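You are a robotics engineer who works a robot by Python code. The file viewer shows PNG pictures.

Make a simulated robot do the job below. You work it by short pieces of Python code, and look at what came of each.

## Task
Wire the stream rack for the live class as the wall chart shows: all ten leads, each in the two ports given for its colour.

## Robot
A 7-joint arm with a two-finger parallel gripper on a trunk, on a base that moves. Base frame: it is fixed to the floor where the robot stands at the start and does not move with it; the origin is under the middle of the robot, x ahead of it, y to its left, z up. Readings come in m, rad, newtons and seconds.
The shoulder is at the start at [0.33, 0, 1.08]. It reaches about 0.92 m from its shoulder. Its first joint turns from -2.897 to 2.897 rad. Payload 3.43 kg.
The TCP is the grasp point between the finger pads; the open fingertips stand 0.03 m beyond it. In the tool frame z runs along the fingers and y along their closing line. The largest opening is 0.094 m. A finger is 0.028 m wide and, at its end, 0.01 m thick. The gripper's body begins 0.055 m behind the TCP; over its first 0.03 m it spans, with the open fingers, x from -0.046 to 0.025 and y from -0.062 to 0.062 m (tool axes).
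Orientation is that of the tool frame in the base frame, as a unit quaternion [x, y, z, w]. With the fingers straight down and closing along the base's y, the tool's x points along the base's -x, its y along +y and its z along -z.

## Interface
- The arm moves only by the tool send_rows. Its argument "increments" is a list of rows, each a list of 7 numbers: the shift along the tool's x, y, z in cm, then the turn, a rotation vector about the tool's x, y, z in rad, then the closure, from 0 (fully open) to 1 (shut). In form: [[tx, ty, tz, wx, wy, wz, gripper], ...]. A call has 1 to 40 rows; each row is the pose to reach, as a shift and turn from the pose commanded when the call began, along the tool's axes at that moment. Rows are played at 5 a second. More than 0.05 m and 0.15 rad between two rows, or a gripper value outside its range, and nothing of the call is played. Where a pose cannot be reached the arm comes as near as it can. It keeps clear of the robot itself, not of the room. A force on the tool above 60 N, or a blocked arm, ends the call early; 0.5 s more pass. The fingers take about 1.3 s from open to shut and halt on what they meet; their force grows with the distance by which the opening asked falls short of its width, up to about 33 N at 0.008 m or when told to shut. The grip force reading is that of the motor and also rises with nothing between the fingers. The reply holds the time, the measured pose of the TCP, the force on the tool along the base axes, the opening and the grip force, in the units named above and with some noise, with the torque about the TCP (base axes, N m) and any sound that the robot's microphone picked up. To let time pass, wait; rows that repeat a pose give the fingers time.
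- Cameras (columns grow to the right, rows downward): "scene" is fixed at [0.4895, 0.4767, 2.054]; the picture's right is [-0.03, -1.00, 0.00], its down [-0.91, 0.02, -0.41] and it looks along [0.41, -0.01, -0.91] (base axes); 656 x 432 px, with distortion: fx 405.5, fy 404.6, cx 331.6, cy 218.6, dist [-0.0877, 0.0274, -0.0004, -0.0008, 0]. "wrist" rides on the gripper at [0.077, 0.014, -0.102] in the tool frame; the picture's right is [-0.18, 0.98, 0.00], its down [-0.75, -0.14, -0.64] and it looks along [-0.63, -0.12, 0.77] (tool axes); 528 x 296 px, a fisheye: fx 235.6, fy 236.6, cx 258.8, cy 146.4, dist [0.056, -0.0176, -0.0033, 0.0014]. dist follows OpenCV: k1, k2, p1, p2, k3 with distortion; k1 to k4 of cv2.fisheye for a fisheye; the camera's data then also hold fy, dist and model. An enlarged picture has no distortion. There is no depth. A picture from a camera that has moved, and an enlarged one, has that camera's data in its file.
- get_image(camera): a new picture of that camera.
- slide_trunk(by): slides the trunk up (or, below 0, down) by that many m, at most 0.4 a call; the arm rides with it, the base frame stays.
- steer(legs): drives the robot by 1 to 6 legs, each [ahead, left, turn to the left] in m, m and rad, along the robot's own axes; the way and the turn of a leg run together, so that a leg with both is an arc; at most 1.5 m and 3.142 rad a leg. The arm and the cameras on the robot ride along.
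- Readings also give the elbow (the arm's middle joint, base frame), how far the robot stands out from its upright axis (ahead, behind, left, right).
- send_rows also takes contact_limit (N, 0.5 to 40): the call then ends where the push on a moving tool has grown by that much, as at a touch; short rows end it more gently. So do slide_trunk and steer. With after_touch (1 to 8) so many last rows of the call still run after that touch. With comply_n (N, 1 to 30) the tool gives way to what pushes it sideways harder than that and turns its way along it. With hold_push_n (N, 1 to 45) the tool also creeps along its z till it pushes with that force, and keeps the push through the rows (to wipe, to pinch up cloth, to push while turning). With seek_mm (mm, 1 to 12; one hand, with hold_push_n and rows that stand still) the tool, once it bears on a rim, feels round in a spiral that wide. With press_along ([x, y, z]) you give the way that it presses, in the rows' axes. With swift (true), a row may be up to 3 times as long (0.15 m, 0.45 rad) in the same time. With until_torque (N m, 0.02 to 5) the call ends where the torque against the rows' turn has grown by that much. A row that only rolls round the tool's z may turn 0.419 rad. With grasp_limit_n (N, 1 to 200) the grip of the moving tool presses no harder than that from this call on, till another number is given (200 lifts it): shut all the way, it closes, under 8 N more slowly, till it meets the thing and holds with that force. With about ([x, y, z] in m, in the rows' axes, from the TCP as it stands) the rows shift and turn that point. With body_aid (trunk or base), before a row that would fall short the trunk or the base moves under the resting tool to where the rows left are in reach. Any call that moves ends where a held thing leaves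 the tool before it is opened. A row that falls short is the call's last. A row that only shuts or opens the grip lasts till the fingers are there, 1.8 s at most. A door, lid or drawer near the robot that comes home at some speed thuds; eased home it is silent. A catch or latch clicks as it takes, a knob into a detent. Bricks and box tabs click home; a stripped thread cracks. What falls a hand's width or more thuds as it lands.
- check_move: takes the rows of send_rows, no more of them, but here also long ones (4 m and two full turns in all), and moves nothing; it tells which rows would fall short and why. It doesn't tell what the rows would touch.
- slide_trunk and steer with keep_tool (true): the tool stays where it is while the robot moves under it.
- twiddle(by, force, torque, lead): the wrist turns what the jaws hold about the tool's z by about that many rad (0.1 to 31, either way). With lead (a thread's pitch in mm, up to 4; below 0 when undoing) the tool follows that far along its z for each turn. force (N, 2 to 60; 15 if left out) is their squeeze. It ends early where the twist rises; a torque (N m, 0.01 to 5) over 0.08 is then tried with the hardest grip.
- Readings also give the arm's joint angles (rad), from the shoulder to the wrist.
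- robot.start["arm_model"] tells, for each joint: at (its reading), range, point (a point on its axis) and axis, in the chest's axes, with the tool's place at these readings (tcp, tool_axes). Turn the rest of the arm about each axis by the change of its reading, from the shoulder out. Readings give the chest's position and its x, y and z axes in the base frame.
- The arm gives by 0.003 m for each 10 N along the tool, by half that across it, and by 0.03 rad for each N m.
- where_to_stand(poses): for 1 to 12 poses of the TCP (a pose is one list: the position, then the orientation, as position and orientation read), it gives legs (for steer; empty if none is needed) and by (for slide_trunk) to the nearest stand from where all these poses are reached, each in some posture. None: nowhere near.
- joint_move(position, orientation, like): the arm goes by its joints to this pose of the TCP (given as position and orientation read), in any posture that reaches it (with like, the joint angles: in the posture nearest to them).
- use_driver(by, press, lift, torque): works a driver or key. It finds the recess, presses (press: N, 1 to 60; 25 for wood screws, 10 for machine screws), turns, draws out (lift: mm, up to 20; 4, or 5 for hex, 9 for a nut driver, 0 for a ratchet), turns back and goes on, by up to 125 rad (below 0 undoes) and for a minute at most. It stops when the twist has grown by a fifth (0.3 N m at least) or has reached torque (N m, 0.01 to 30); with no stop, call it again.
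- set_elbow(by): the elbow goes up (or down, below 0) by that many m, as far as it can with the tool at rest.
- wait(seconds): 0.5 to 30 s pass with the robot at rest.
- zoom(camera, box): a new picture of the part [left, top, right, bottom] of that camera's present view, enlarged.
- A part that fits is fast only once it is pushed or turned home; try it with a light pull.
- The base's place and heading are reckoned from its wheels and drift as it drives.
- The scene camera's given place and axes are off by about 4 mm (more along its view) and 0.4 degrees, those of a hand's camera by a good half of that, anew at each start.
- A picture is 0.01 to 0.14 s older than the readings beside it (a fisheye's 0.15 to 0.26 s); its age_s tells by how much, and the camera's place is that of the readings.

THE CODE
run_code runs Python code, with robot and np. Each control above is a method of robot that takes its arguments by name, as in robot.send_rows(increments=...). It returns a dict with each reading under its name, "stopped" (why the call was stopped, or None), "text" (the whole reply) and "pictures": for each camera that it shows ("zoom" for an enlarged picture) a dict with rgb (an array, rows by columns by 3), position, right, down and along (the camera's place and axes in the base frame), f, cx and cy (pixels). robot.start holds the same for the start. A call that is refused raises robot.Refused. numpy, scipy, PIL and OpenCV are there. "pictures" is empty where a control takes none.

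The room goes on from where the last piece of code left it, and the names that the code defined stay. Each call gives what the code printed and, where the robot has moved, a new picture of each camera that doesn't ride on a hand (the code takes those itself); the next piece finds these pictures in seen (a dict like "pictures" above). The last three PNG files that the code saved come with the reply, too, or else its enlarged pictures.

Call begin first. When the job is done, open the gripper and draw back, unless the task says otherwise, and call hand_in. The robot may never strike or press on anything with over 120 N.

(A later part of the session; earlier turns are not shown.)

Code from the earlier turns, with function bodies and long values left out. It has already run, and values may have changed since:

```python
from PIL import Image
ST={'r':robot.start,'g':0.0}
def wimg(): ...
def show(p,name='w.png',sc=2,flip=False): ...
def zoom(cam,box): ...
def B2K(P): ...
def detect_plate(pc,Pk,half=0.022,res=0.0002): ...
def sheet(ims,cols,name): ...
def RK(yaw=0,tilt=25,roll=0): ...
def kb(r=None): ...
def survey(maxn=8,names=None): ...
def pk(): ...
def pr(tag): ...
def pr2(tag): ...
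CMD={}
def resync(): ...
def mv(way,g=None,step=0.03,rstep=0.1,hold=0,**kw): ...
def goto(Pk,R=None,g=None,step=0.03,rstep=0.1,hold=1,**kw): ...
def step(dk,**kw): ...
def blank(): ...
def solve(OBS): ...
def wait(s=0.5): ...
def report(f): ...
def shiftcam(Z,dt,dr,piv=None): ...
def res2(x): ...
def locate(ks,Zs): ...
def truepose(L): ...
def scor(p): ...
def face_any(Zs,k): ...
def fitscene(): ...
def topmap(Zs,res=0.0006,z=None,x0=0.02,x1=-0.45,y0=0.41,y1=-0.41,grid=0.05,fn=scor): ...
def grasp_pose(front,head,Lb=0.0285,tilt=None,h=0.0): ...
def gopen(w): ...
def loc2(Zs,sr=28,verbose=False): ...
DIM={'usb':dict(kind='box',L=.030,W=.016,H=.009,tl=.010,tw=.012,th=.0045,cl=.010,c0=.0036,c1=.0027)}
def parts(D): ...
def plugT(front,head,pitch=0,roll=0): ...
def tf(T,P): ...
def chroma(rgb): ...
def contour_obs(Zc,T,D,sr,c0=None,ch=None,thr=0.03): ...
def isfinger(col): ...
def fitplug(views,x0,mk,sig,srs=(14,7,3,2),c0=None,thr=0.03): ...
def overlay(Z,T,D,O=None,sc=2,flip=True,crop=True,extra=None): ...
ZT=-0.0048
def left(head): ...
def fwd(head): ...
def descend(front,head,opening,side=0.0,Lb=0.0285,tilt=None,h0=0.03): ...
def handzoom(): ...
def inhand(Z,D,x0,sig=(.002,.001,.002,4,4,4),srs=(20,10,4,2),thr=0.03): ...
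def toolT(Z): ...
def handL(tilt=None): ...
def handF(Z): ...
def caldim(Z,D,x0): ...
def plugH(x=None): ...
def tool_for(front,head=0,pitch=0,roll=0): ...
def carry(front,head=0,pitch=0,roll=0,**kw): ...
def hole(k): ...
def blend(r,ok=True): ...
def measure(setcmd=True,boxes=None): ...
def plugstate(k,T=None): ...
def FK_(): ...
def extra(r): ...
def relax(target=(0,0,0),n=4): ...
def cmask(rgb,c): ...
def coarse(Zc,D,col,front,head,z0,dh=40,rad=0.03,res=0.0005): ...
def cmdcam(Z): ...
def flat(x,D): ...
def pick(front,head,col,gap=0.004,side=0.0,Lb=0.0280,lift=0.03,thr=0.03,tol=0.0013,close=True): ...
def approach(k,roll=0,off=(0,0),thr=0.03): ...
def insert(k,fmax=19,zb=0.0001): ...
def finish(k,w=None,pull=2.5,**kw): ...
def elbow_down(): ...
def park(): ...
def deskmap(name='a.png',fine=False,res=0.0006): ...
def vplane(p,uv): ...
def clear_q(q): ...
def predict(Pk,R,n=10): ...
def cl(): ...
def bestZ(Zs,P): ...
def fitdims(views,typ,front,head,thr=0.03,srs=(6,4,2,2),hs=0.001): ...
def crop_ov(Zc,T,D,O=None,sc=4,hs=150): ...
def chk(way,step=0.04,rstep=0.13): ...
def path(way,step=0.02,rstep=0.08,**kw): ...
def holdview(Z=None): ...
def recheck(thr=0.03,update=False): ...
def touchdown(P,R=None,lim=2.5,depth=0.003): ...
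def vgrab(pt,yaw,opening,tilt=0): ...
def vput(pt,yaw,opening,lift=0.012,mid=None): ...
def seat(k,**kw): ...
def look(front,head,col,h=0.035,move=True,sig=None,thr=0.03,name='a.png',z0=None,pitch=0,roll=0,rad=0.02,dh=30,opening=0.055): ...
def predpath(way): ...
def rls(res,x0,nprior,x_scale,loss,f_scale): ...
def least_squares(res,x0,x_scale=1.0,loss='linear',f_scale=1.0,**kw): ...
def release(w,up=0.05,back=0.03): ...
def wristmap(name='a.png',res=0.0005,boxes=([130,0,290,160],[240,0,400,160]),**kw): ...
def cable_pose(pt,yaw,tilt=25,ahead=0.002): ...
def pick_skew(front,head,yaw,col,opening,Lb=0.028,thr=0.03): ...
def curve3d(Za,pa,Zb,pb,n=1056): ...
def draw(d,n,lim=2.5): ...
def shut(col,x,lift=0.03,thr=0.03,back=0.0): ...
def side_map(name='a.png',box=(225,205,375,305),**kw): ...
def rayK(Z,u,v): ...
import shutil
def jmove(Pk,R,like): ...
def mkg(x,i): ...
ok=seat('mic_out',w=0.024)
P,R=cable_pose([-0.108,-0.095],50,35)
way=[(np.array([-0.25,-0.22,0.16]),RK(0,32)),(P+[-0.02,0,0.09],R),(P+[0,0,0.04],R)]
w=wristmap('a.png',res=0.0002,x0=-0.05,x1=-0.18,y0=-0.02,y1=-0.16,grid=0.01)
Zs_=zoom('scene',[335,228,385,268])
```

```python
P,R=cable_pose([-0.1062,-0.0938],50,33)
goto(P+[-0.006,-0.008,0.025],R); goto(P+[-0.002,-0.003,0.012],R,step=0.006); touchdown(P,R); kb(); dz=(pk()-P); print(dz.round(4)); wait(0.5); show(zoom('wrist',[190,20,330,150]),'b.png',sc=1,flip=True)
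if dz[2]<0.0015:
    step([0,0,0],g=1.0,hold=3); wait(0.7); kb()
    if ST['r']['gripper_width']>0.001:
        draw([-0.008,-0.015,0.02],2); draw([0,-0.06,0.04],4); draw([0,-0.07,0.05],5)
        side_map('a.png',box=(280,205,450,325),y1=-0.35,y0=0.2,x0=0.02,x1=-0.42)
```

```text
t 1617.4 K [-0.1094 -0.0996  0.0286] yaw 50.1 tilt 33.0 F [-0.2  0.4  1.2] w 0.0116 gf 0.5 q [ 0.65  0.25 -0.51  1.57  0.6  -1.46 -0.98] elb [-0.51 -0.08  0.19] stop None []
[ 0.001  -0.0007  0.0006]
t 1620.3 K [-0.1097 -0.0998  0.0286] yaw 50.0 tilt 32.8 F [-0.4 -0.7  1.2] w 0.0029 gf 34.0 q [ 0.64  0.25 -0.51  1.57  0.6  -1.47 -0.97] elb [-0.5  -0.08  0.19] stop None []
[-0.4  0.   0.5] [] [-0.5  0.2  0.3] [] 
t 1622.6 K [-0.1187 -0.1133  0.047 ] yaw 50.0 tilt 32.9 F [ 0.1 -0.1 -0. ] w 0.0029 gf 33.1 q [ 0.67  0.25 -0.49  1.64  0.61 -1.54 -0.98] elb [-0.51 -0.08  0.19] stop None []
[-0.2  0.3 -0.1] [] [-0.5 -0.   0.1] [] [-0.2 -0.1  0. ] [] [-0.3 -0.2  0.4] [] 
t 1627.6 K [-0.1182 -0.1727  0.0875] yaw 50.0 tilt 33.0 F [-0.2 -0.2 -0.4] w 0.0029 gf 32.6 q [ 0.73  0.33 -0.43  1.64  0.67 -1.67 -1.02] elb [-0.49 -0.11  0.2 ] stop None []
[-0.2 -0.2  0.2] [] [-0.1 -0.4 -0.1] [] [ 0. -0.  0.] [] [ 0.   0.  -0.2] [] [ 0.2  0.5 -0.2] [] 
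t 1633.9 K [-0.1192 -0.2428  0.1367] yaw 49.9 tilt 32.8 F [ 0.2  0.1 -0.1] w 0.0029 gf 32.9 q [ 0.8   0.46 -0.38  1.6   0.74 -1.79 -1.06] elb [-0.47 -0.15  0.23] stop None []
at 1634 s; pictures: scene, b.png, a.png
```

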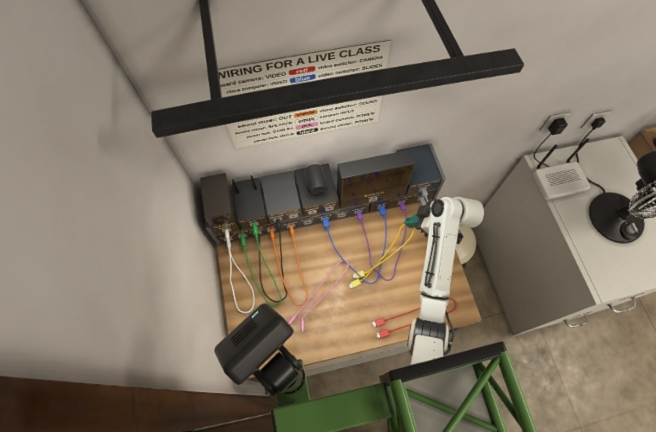

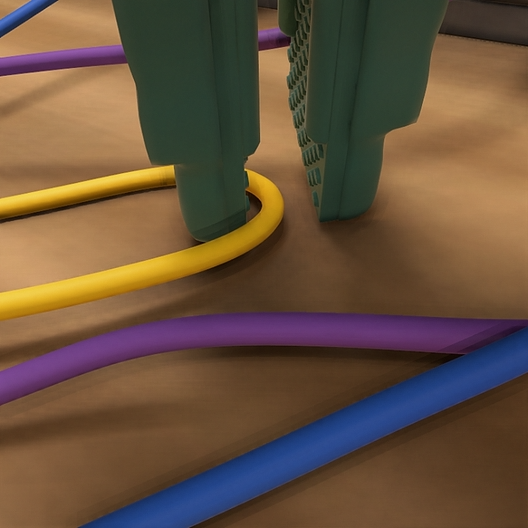

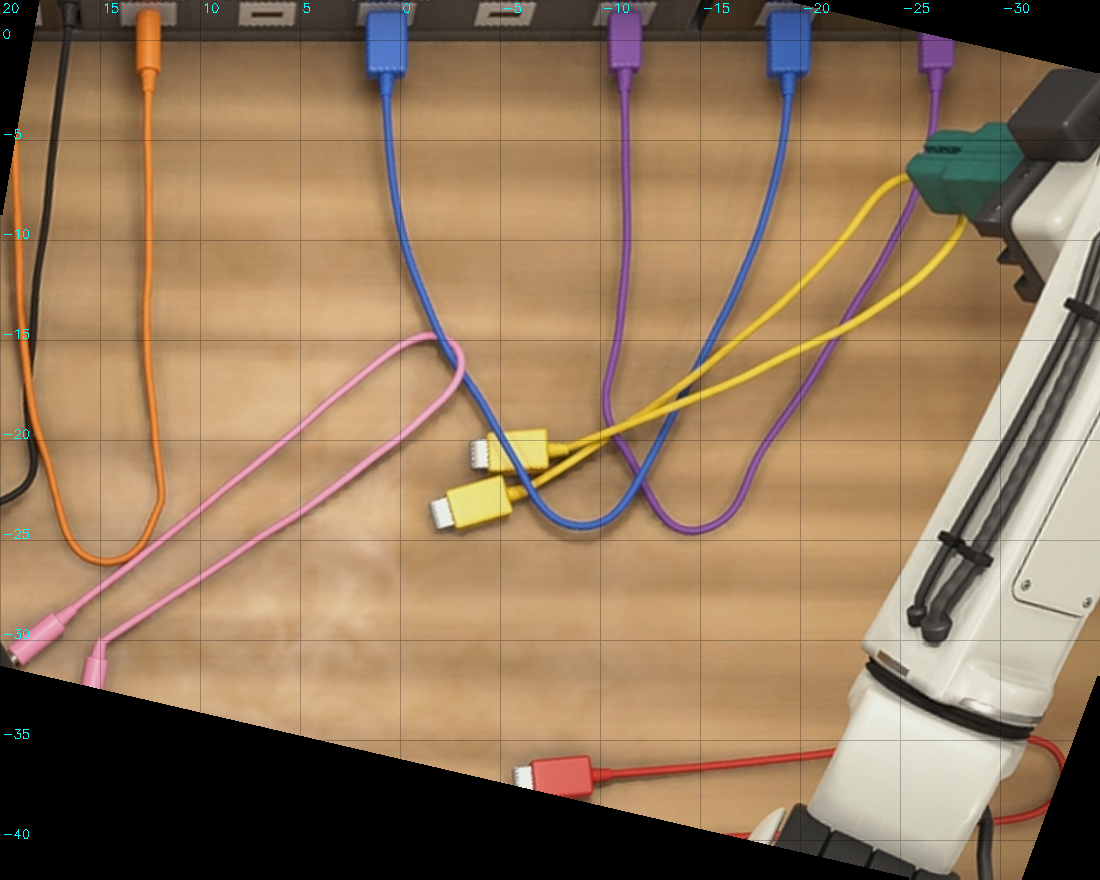

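```python
draw([-0.015,-0.035,0.06],4); goto(B2K(CMD['p'])+[-0.005,0,0.02],RK(50,38),step=0.008); draw([-0.015,0.03,0.08],5)
show(zoom('scene',[320,195,470,315]),'a.png',sc=1.6)
```

```text
[-0.4 -0.1 -0. ] [] [ 0.1 -0.  -0. ] [] [-0.3  0.5 -0.4] [] [-0.8 -0.1 -0.3] [] 
t 1638.8 K [-0.1325 -0.278   0.1971] yaw 49.9 tilt 32.8 F [-0.2  0.1 -0.2] w 0.0026 gf 33.3 q [ 0.84  0.53 -0.33  1.67  0.8  -1.94 -1.03] elb [-0.46 -0.18  0.25] stop None []
[-0.1  0.3 -0.2] [] [-0.   0.6 -0.4] [] [ 0.2  0.3 -0.1] [] [ 0.3  0.7 -0.3] [] [-0.4  0.5 -0.5] [] 
t 1645.9 K [-0.1537 -0.2475  0.2966] yaw 49.8 tilt 38.2 F [ 0.1  0.5 -0.3] w 0.0026 gf 33.2 q [ 1.22  0.67 -0.77  1.96  1.21 -1.87 -0.65] elb [-0.51 -0.25  0.27] stop None []
at 1646 s; pictures: scene, a.png
```

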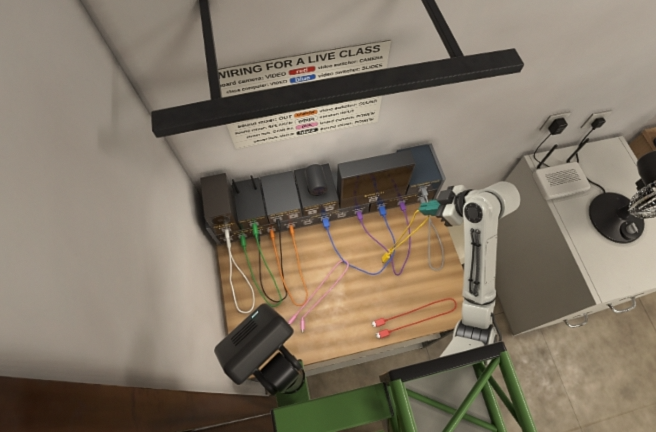

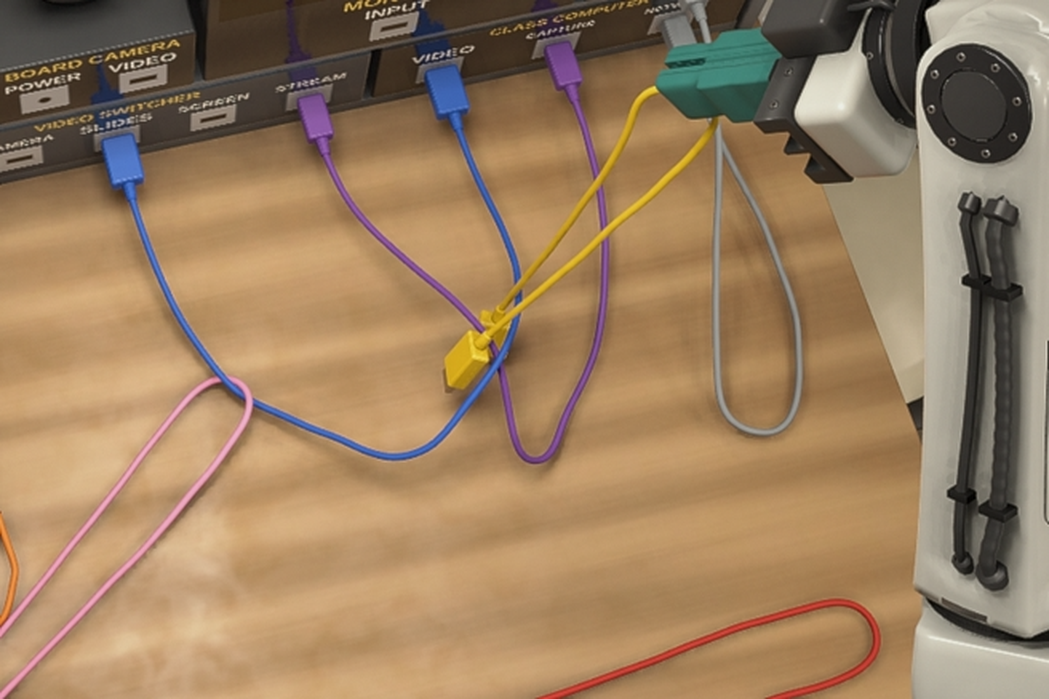

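```python
goto([-0.125,-0.19,0.31],RK(45,42),step=0.008); draw([0.025,0.04,0.02],3,lim=2); draw([0.0,0.0,0.04],3,lim=2)
show(zoom('scene',[320,185,470,305]),'a.png',sc=1.6)
```

```text
[-0.1 -0.1 -0.7] [] [-0.3  0.2 -0.9] [] [ 0.2 -0.1 -0.2] [] 
t 1652.3 K [-0.0988 -0.1515  0.33  ] yaw 45.1 tilt 41.8 F [-0.1 -0.2 -0.4] w 0.0026 gf 33.4 q [ 1.12  0.73 -0.92  2.05  1.15 -1.67 -0.33] elb [-0.48 -0.25  0.28] stop None []
[-0.1  0.1 -0.5] [] [ 0.   0.1 -0.6] [] [-0.   0.  -0.2] [] 
t 1655.5 K [-0.0999 -0.1512  0.3704] yaw 45.1 tilt 41.8 F [ 0.2 -0.3 -0.2] w 0.0026 gf 33.7 q [ 1.1   0.81 -0.88  2.07  1.22 -1.7  -0.25] elb [-0.46 -0.26  0.31] stop None []
at 1656 s; pictures: scene, a.png
```

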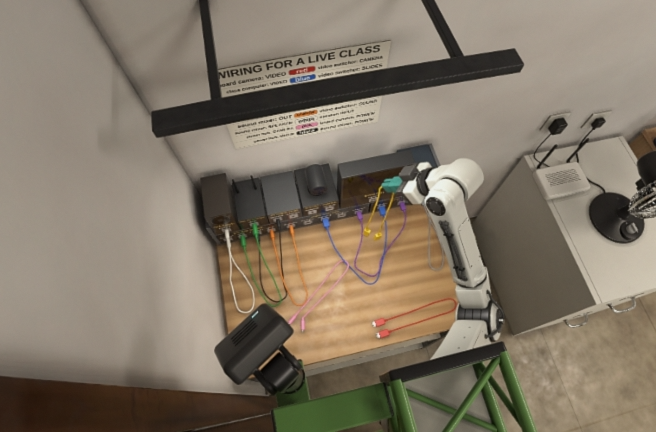

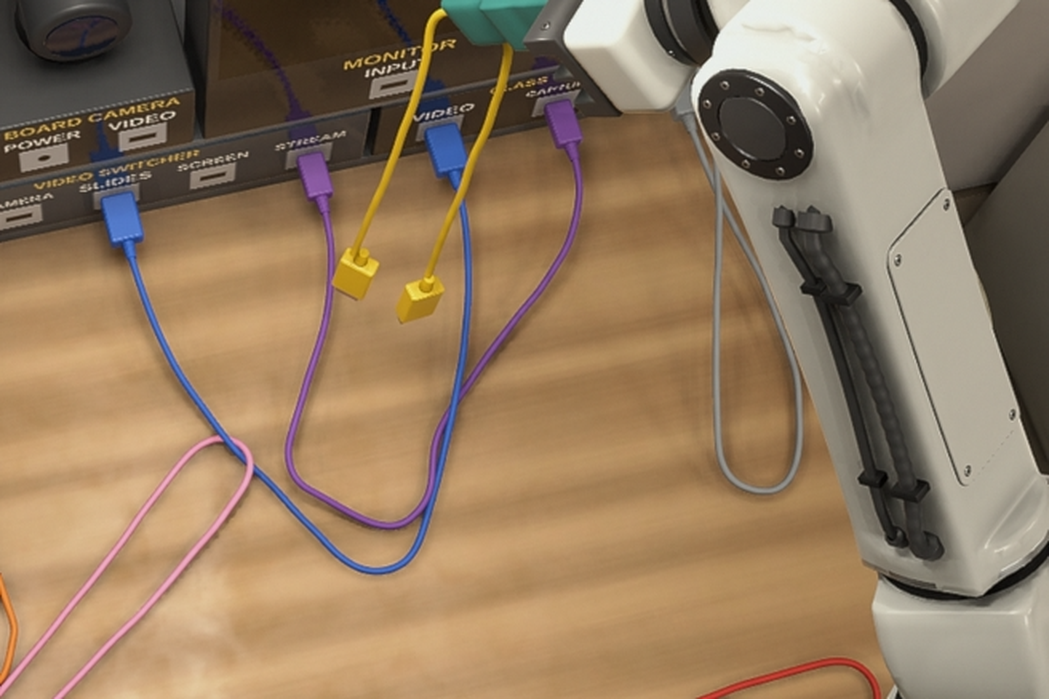

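```python
y=-0.228
turn=[(np.array([-0.14,-0.17,0.365]),RK(0,48)),(np.array([-0.14,-0.20,0.36]),RK(-50,50)),(np.array([-0.13,y,0.345]),RK(-97,45))]
lay=[(np.array([x,y,zz]),RK(-97,t)) for x,zz,t in [(-.13,.315,45),(-.135,.298,45),(-.18,.278,44),(-.24,.245,42),(-.30,.19,40),(-.355,.125,37),(-.388,.07,35),(-.395,.048,35)]]
predpath(turn+lay); print(chk(turn)); print(chk(turn+lay,step=0.05,rstep=0.15))
```

```text
[-0.14  -0.17   0.365] [ 1.14  0.54 -1.02  2.39  0.44 -1.74  0.31] 0.0 [0.462 0.506 0.514 0.166]
   [-0.14 -0.2   0.36] [ 0.88  0.59 -1.08  2.17 -0.27 -2.01  0.93] 0.0005 [0.375 0.478 0.49  0.163]
   [-0.13  -0.228  0.345] [-0.02  0.67  0.11  1.57 -0.99 -2.01  1.07] 0.0066 [0.368 0.48  0.338 0.175]
   [-0.13  -0.228  0.315] [-0.05  0.62  0.14  1.55 -0.98 -1.98  1.12] 0.0 [0.392 0.522 0.334 0.195]
   [-0.135 -0.228  0.298] [-0.05  0.59  0.14  1.56 -0.96 -1.96  1.15] 0.0 [0.391 0.522 0.333 0.186]
   [-0.18  -0.228  0.278] [-0.07  0.46  0.16  1.72 -0.95 -1.98  1.12] 0.0 [0.392 0.522 0.333 0.159]
   [-0.24  -0.228  0.245] [-0.09  0.28  0.19  1.91 -0.89 -2.    1.12] 0.0 [0.394 0.523 0.333 0.129]
   [-0.3   -0.228  0.19 ] [-0.11  0.06  0.21  2.04 -0.79 -1.97  1.22] 0.0 [0.398 0.526 0.335 0.106]
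   [-0.355 -0.228  0.125] [-0.11 -0.17  0.2   2.09 -0.65 -1.87  1.38] 0.0 [0.399 0.528 0.341 0.102]
   [-0.388 -0.228  0.07 ] [-0.09 -0.3   0.18  2.05 -0.57 -1.74  1.51] 0.0 [0.403 0.532 0.35  0.103]
   [-0.395 -0.228  0.048] [-0.09 -0.33  0.17  2.   -0.56 -1.68  1.55] 0.0 [0.406 0.534 0.352 0.11 ]
('every row is in reach', 21)
('every row is in reach', 30)
at 1659 s; pictures: scene
```

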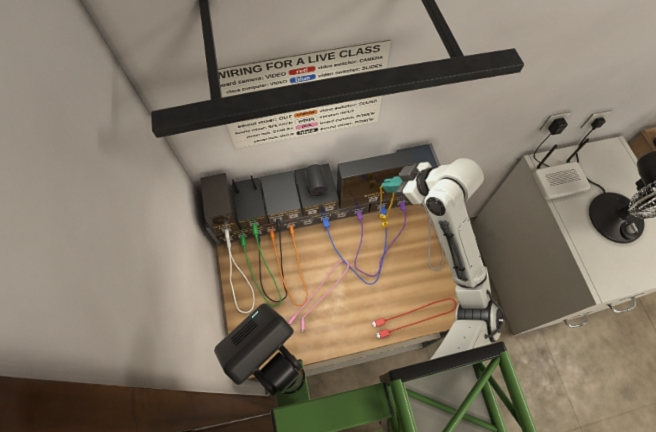

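```python
turn=[(np.array([-0.14,-0.17,0.365]),RK(0,50)),(np.array([-0.14,-0.20,0.355]),RK(-50,55)),(np.array([-0.13,y,0.335]),RK(-97,52))]
path(turn,step=0.01,rstep=0.06); wait(4); kb(); cl(); Z2=zoom('scene',[340,175,490,295]); show(Z2,'a.png',sc=1.6); Z2=scor(Z2)
```

```text
t 1676.6 K [-0.1304 -0.2273  0.3347] yaw -96.9 tilt 51.8 F [-0.1  0.  -0.4] w 0.0026 gf 33.9 q [ 0.06  0.61 -0.06  1.56 -1.   -2.01  1.14] elb [-0.37 -0.04  0.26] stop None []
clear wrist/body/elbow/elbow-z [0.381 0.515 0.354 0.193]
at 1677 s; pictures: scene, a.png
```

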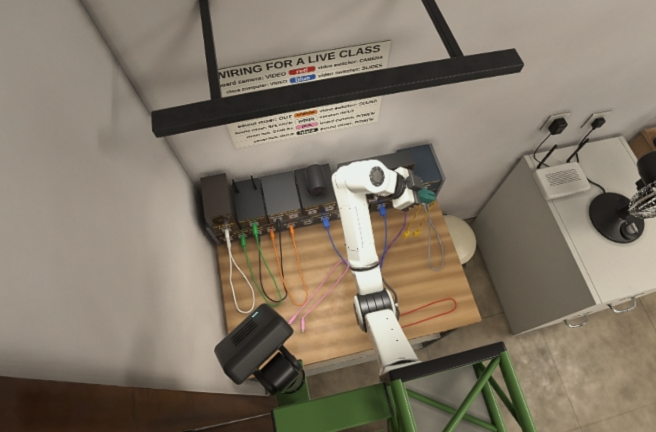

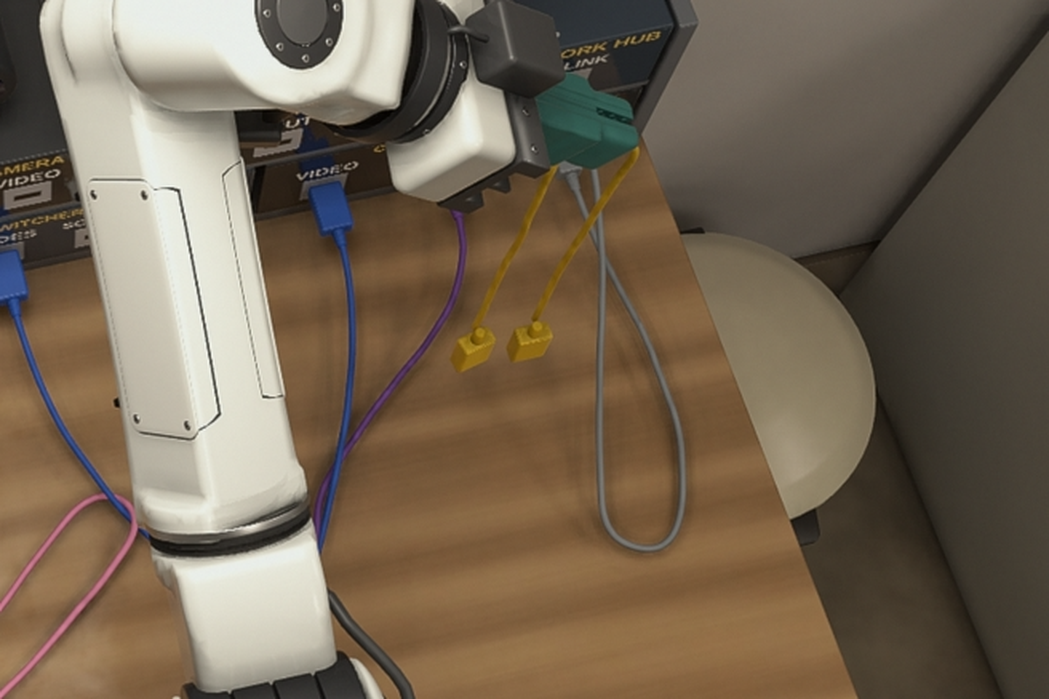

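```python
for u,v in [(466,366),(524,356)]:
    o,d=rayK(Z2,u/1.6,v/1.6); print([(o+d*(zz-o[2])/d[2]).round(3) for zz in (0.03,0.05,0.07)])
y=-0.232
lay=[(np.array([x,y,zz]),RK(-97,t)) for x,zz,t in [(-.13,.305,50),(-.138,.285,48),(-.18,.268,46),(-.24,.238,43),(-.30,.185,40),(-.355,.12,37),(-.385,.07,35),(-.392,.048,35)]]
path(lay[:4],step=0.008); wait(0.5); show(zoom('scene',[340,205,490,325]),'b.png',sc=1.2);  path(lay[4:],step=0.008); wait(0.6); kb(); show(zoom('scene',[340,215,490,335]),'a.png',sc=1.5)
```

```text
[array([-0.129, -0.234,  0.03 ]), array([-0.136, -0.229,  0.05 ]), array([-0.143, -0.223,  0.07 ])]
[array([-0.131, -0.269,  0.03 ]), array([-0.138, -0.263,  0.05 ]), array([-0.145, -0.256,  0.07 ])]
t 1695.5 K [-0.392  -0.2318  0.0482] yaw -97.1 tilt 34.8 F [0.1 0.3 0.1] w 0.0026 gf 32.5 q [-0.13 -0.33  0.21  2.   -0.55 -1.68  1.55] elb [-0.7  -0.04  0.18] stop None []
at 1696 s; pictures: scene, b.png, a.png
```

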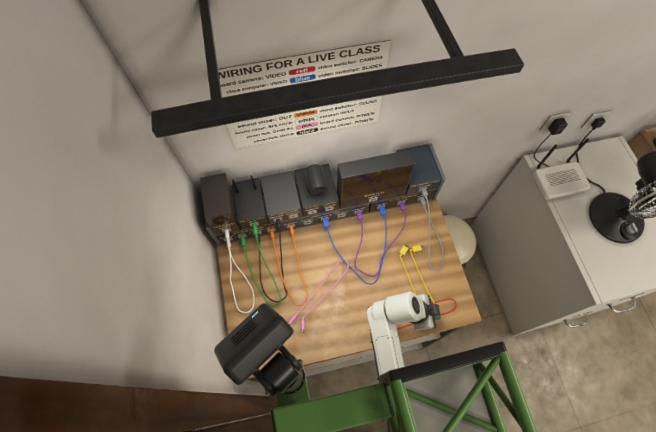

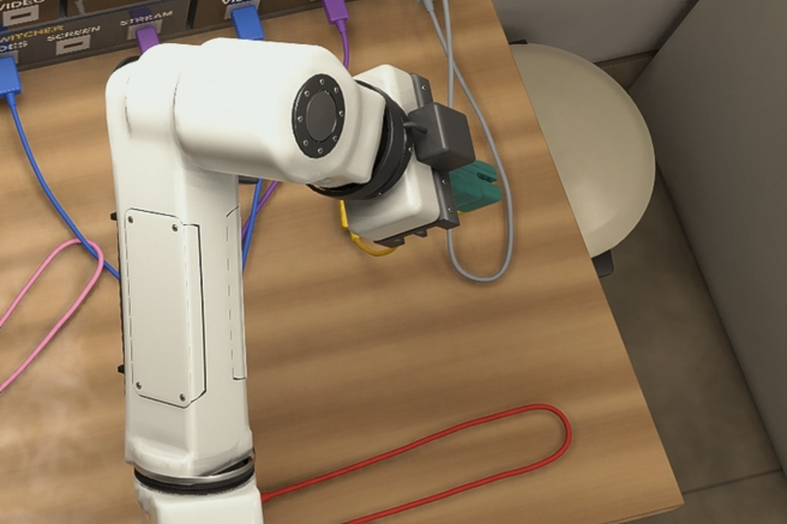

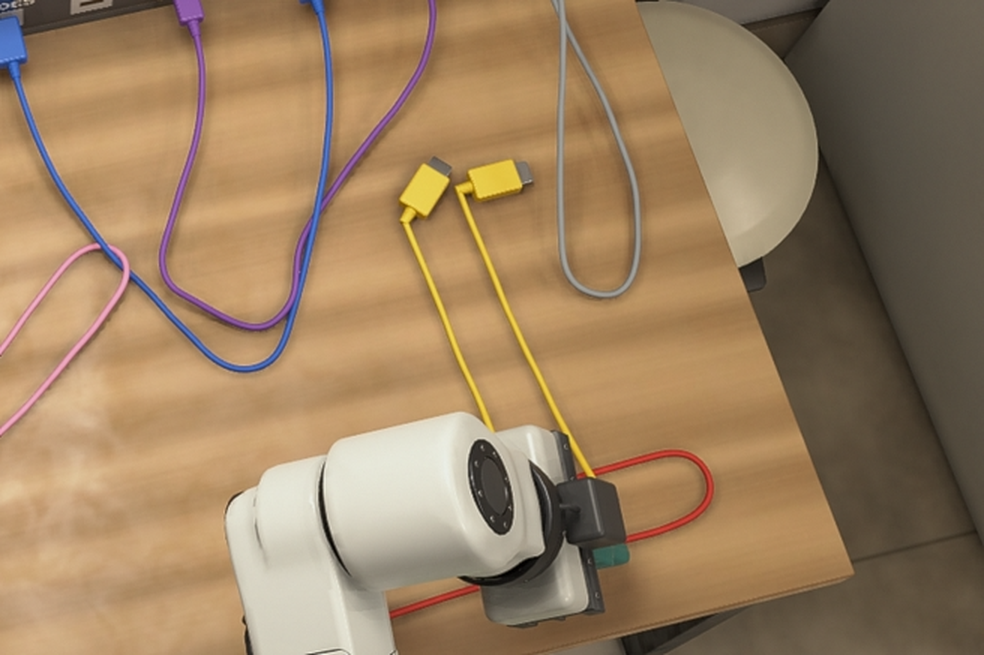

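```python
goto([-0.430,-0.236,0.048],step=0.005); wait(0.6); kb(); show(zoom('scene',[340,215,490,335]),'a.png',sc=1.5)
```

```text
t 1698.2 K [-0.4305 -0.2365  0.0469] yaw -97.1 tilt 34.8 F [ 0.1 -0.2 -0.3] w 0.0026 gf 33.1 q [-0.12 -0.44  0.21  2.07 -0.52 -1.66  1.58] elb [-0.74 -0.04  0.2 ] stop None []
at 1698 s; pictures: scene, a.png
```

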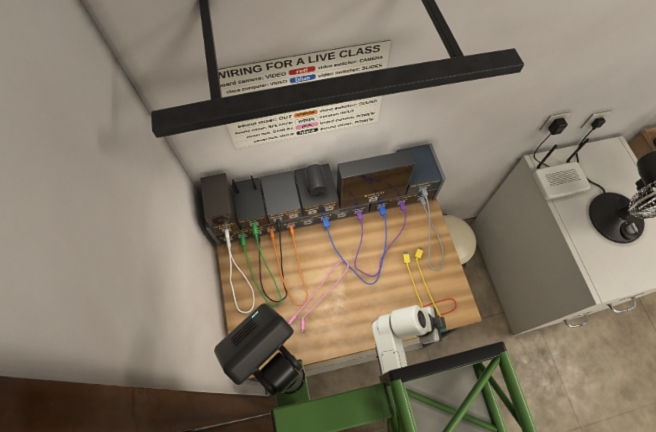

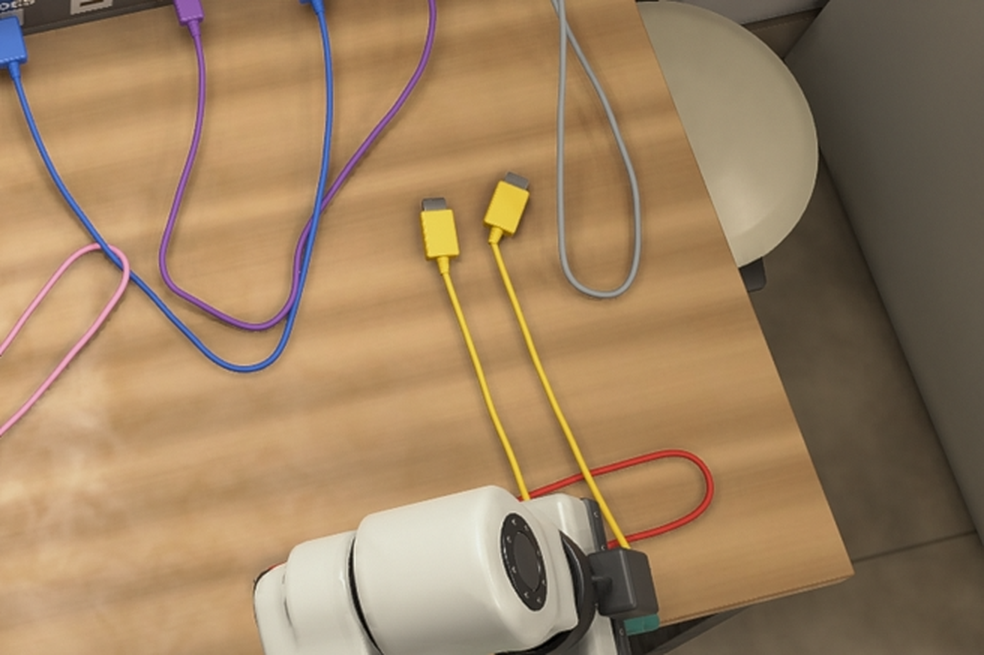

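```python
goto([-0.427,-0.236,0.034],step=0.004,contact_limit=2.0); step([0,0,0],g=gopen(0.014),hold=3); wait(0.8); step([0,0.01,0.05],step=0.01); kb()
way=[(np.array([-0.34,-0.22,0.14]),RK(-50,28)),(np.array([-0.23,-0.22,0.12]),RK(-10,22))]
predpath(way); path(way,step=0.025,rstep=0.1); cl()
xl=look([-0.163,-0.228],-12,'yellow',opening=0.04,rad=0.025,dh=25,h=0.045); fr,hd=flat(xl,DIM['hdmi']); print(fr,hd); w=wristmap('b.png',res=0.0003,x0=-0.1,x1=-0.28,y0=-0.14,y1=-0.36,grid=0.02,z=ZT+0.008)
```

```text
t 1703.4 K [-0.427  -0.2265  0.0845] yaw -96.9 tilt 34.8 F [ 0.4 -0.2  0.6] w 0.0138 gf 0.1 q [-0.12 -0.42  0.19  2.17 -0.54 -1.77  1.52] elb [-0.73 -0.04  0.19] stop None []
   [-0.34 -0.22  0.14] [-0.29 -0.33  0.44  2.35 -0.19 -1.69  0.7 ] 0.0 [0.405 0.521 0.364 0.113]
   [-0.23 -0.22  0.12] [-0.33  0.06  0.72  2.07  0.04 -1.74 -0.21] 0.0 [0.445 0.522 0.347 0.103]
clear wrist/body/elbow/elbow-z [0.499 0.546 0.347 0.107]
look score 0.75 front [-0.17   -0.2253] z-flat 0.0 mm head/pitch/roll [-12.9  -0.2   0.1] (194, 0.19, 1.0)
[-0.17   -0.2253] -12.932005232610916
at 1709 s; pictures: scene, a.png, b.png
```

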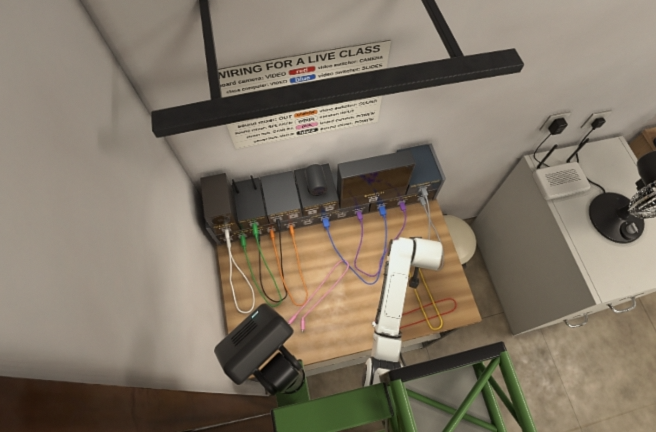

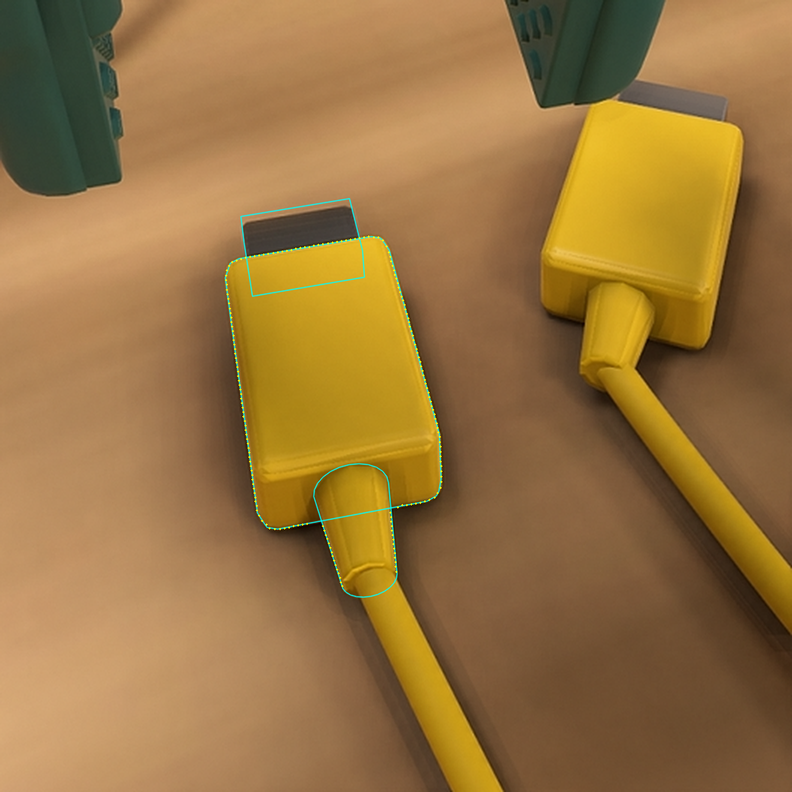

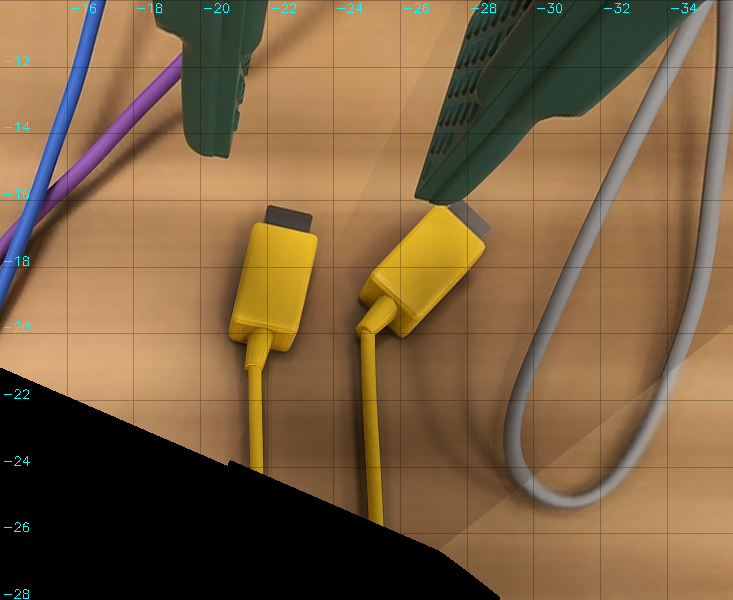

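```python
pick(fr,hd,'yellow',gap=0.003,Lb=0.028); shutil.copy('a.png','c.png')
if 0.017<ST['r']['gripper_width']<0.021:
    way=[tool_for([-0.16,-0.21,0.07],-8,0,0),tool_for([-0.11,-0.10,0.08],5,0,0),tool_for([-0.07,-0.05,0.06],0,0,0),tool_for([-0.045,-0.049,0.032],0,0,0)]
    predpath(way)
    if path(way,step=0.012): kb(); approach('sw_scr'); show(wimg(),'b.png',flip=True)
```

```text
t 1713.9 K [-0.1972 -0.2193  0.028 ] yaw -12.9 tilt 22.3 F [-0.4 -0.   0.8] w 0.0255 gf 0.0 q [-0.3   0.07  0.65  1.76  0.01 -1.44 -0.14] elb [-0.56 -0.02  0.18] stop None []
above touch height by [-0.0016  0.0001 -0.0003]
astride [27.6  1.4  5.5] [ 0.1 -0.8 -0.2] (185, 0.31, 0.99)
t 1715.7 K [-0.1972 -0.2192  0.028 ] yaw -12.9 tilt 22.3 F [-0.2 -0.1  1.1] w 0.0186 gf 32.6 q [-0.3   0.07  0.65  1.76  0.01 -1.44 -0.14] elb [-0.56 -0.02  0.18] stop None []
t 1717.4 K [-0.1965 -0.2209  0.0579] yaw -12.8 tilt 22.3 F [-0.1 -0.1 -0.3] w 0.0186 gf 33.0 q [-0.29  0.09  0.65  1.83  0.   -1.52 -0.15] elb [-0.55 -0.02  0.18] stop None []
held [28.2 -0.8  5.5] [-0.4 -0.9 -0. ] (121, 0.28, 0.86)
   [-0.186 -0.206  0.098] [-0.29  0.14  0.64  1.91 -0.   -1.65 -0.23] 0.0 [0.486 0.533 0.338 0.108]
   [-0.136 -0.101  0.108] [-0.4   0.2   0.52  1.87 -0.02 -1.67 -0.23] 0.0 [0.403 0.438 0.316 0.112]
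   [-0.096 -0.049  0.088] [-0.47  0.27  0.48  1.7  -0.12 -1.55 -0.04] 0.0 [0.348 0.385 0.296 0.118]
   [-0.071 -0.048  0.06 ] [-0.44  0.32  0.47  1.54 -0.13 -1.44 -0.05] 0.0 [0.346 0.384 0.292 0.127]
t 1724.0 K [-0.0719 -0.0492  0.0589] yaw -0.3 tilt 21.9 F [ 0.2 -0.  -0.1] w 0.0186 gf 32.5 q [-0.42  0.32  0.44  1.53 -0.13 -1.44 -0.04] elb [-0.47  0.03  0.21] stop None []
  tip-hole mm [-14.04  -1.05   0.21] gap 23.04 head/pitch/roll [-0.2 -0.2  0.1] fix (13, ['sw_scr', 'sw_sli', 'sw_str']) 0.013 F [ 0.3 -0.1  0.2]
  in hand [28.2 -0.8  5.5] [-0.3 -0.9 -0.2] (112, 0.15, 0.99)
  tip-hole mm [-2.35 -0.17 -0.59] gap 11.35 head/pitch/roll [0.2 0.2 0. ] fix (14, ['sw_scr', 'sw_sli', 'sw_str']) 0.01 F [-0.1  0.4  0. ]
  tip-hole mm [-1.99  0.86 -0.05] gap 10.99 head/pitch/roll [0.3 0.1 0.1] fix (15, ['sw_scr', 'sw_sli', 'sw_str']) 0.021 F [-0.2  0.2 -0.4]
  tip-hole mm [-0.63 -0.28  0.49] gap 9.63 head/pitch/roll [-0.2  0.1  0. ] fix (14, ['sw_scr', 'sw_sli', 'sw_str']) 0.014 F [-0.   0.1  0.8]
  tip-hole mm [-1.54 -0.09 -0.24] gap 10.54 head/pitch/roll [-0.2 -0.4  0.1] fix (14, ['sw_scr', 'sw_sli', 'sw_str']) 0.017 F [ 0.1  0.2 -0.2]
at 1730 s; pictures: scene, c.png, a.png, b.png
```

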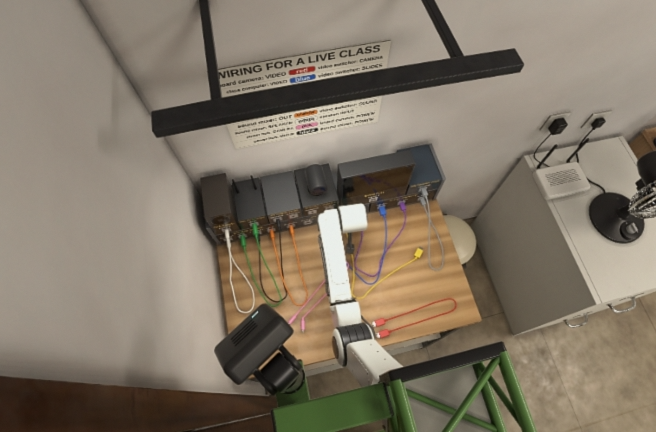

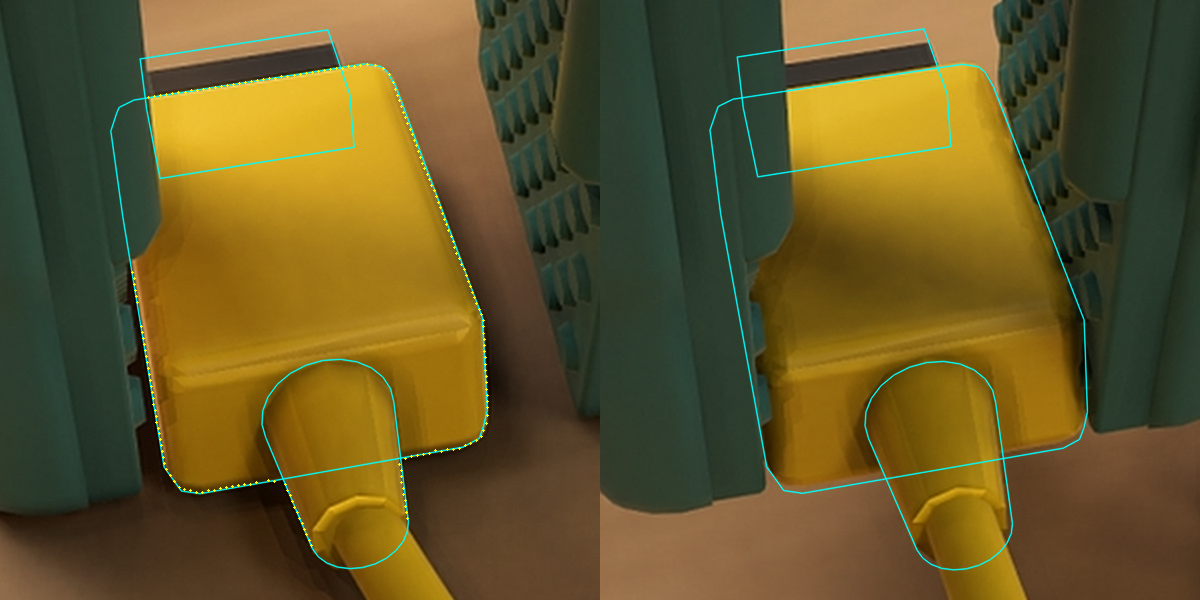

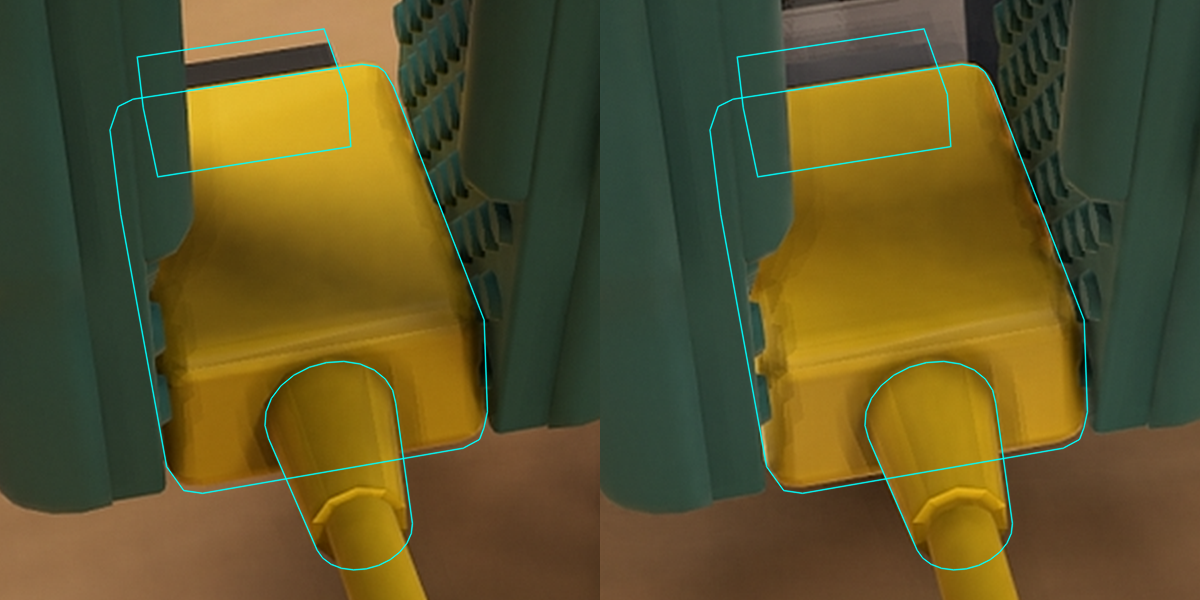

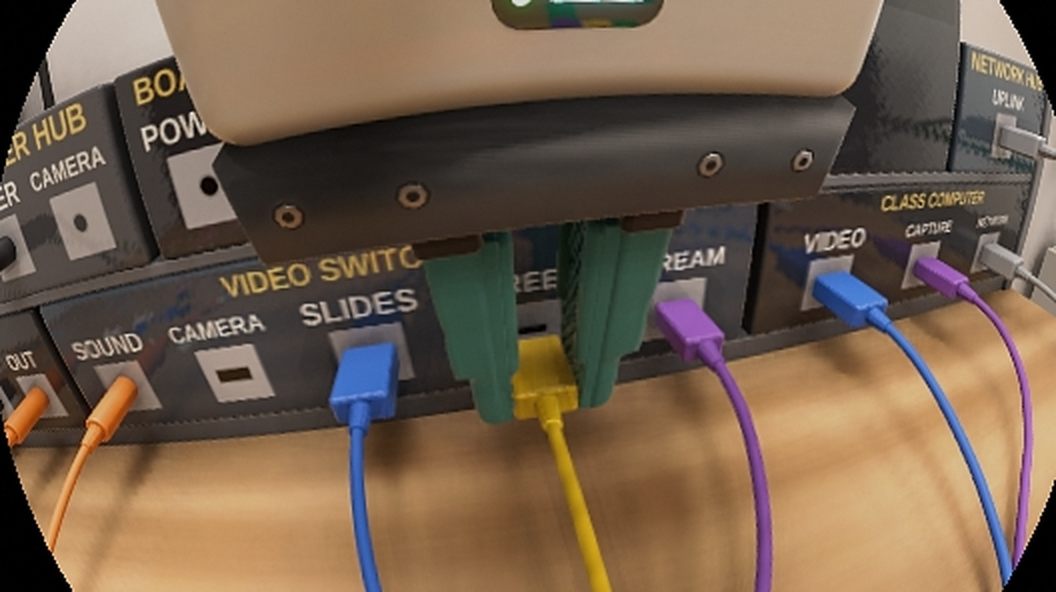

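```python
ok=seat('sw_scr'); print(ok); show(wimg(),'c.png',flip=True)
if ok:
    goto([-0.13,-0.10,0.13],RK(-15,22),step=0.02); goto([-0.20,-0.23,0.11],RK(-42,22),step=0.03)
    xl=look([-0.169,-0.277],-42,'yellow',opening=0.04,rad=0.025,dh=30,h=0.045); fr,hd=flat(xl,DIM['hdmi']); print(fr,hd); show(wimg(),'b.png',flip=True)
```

```text
tip-hole mm [2.28 0.17 0.35] gap 6.72 head/pitch/roll [-0.1 -0.6  0.2] fix (14, ['sw_scr', 'sw_sli', 'sw_str']) 0.022 F [-6.4  0.7  3. ]
  log [[-1.0, -0.0, 1.7], [-2.4, -0.8, 1.5], [-4.2, 0.3, 2.4], [-6.3, 0.5, 2.5], [-7.1, 0.1, 2.3], [-10.2, 0.3, 4.8], [-11.4, 0.8, 3.6], ([-8.8, -0.2, 3.4], ['heard: snap']), [-10.2, -0.3, 3.0], [-13.8, -0.2, 5.5], [-19.0, 1.1, 7.7]]
  tip-hole mm [8.64 0.11 0.14] gap 0.35 head/pitch/roll [-0.1 -1.2  0. ] fix (14, ['sw_scr', 'sw_sli', 'sw_str']) 0.014 F [-19.4   1.1   6.9]
  in hand [28.4 -0.6  5.5] [ 0.1 -0.5 -0.1] (137, 0.23, 0.89)
(['heard: snap'], np.float64(-0.00035507142118768216))
  relaxed [ 0.2 -0.8  0.5] []
  relaxed [ 4.   0.4 -1.4] []
  tip-hole mm [8.61 0.1  0.27] gap 0.39 head/pitch/roll [-0.2 -0.2  0. ] fix (13, ['sw_scr', 'sw_sli', 'sw_str']) 0.016 F [ 3.6  0.3 -1.8]
  relaxed [-0.9 -0.1 -1.8] []
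t 1753.7 K [-0.026  -0.0476  0.0566] yaw -0.3 tilt 21.5 F [0.2 0.2 0.2] w 0.0298 gf 0.1 q [-0.37  0.46  0.44  1.33 -0.17 -1.37 -0.07] elb [-0.42  0.03  0.23] stop None []
t 1756.4 K [-0.056  -0.0474  0.1071] yaw -0.2 tilt 21.5 F [ 0.  -0.2 -0.1] w 0.0298 gf 0.0 q [-0.41  0.4   0.45  1.57 -0.16 -1.56 -0.07] elb [-0.44  0.03  0.22] stop None []
True
look score 0.69 front [-0.17   -0.2757] z-flat -0.2 mm head/pitch/roll [-43.7  -1.7   0. ] (186, 0.38, 0.95)
[-0.1701 -0.2756] -43.716258616840385
at 1762 s; pictures: scene, c.png, a.png, b.png
```

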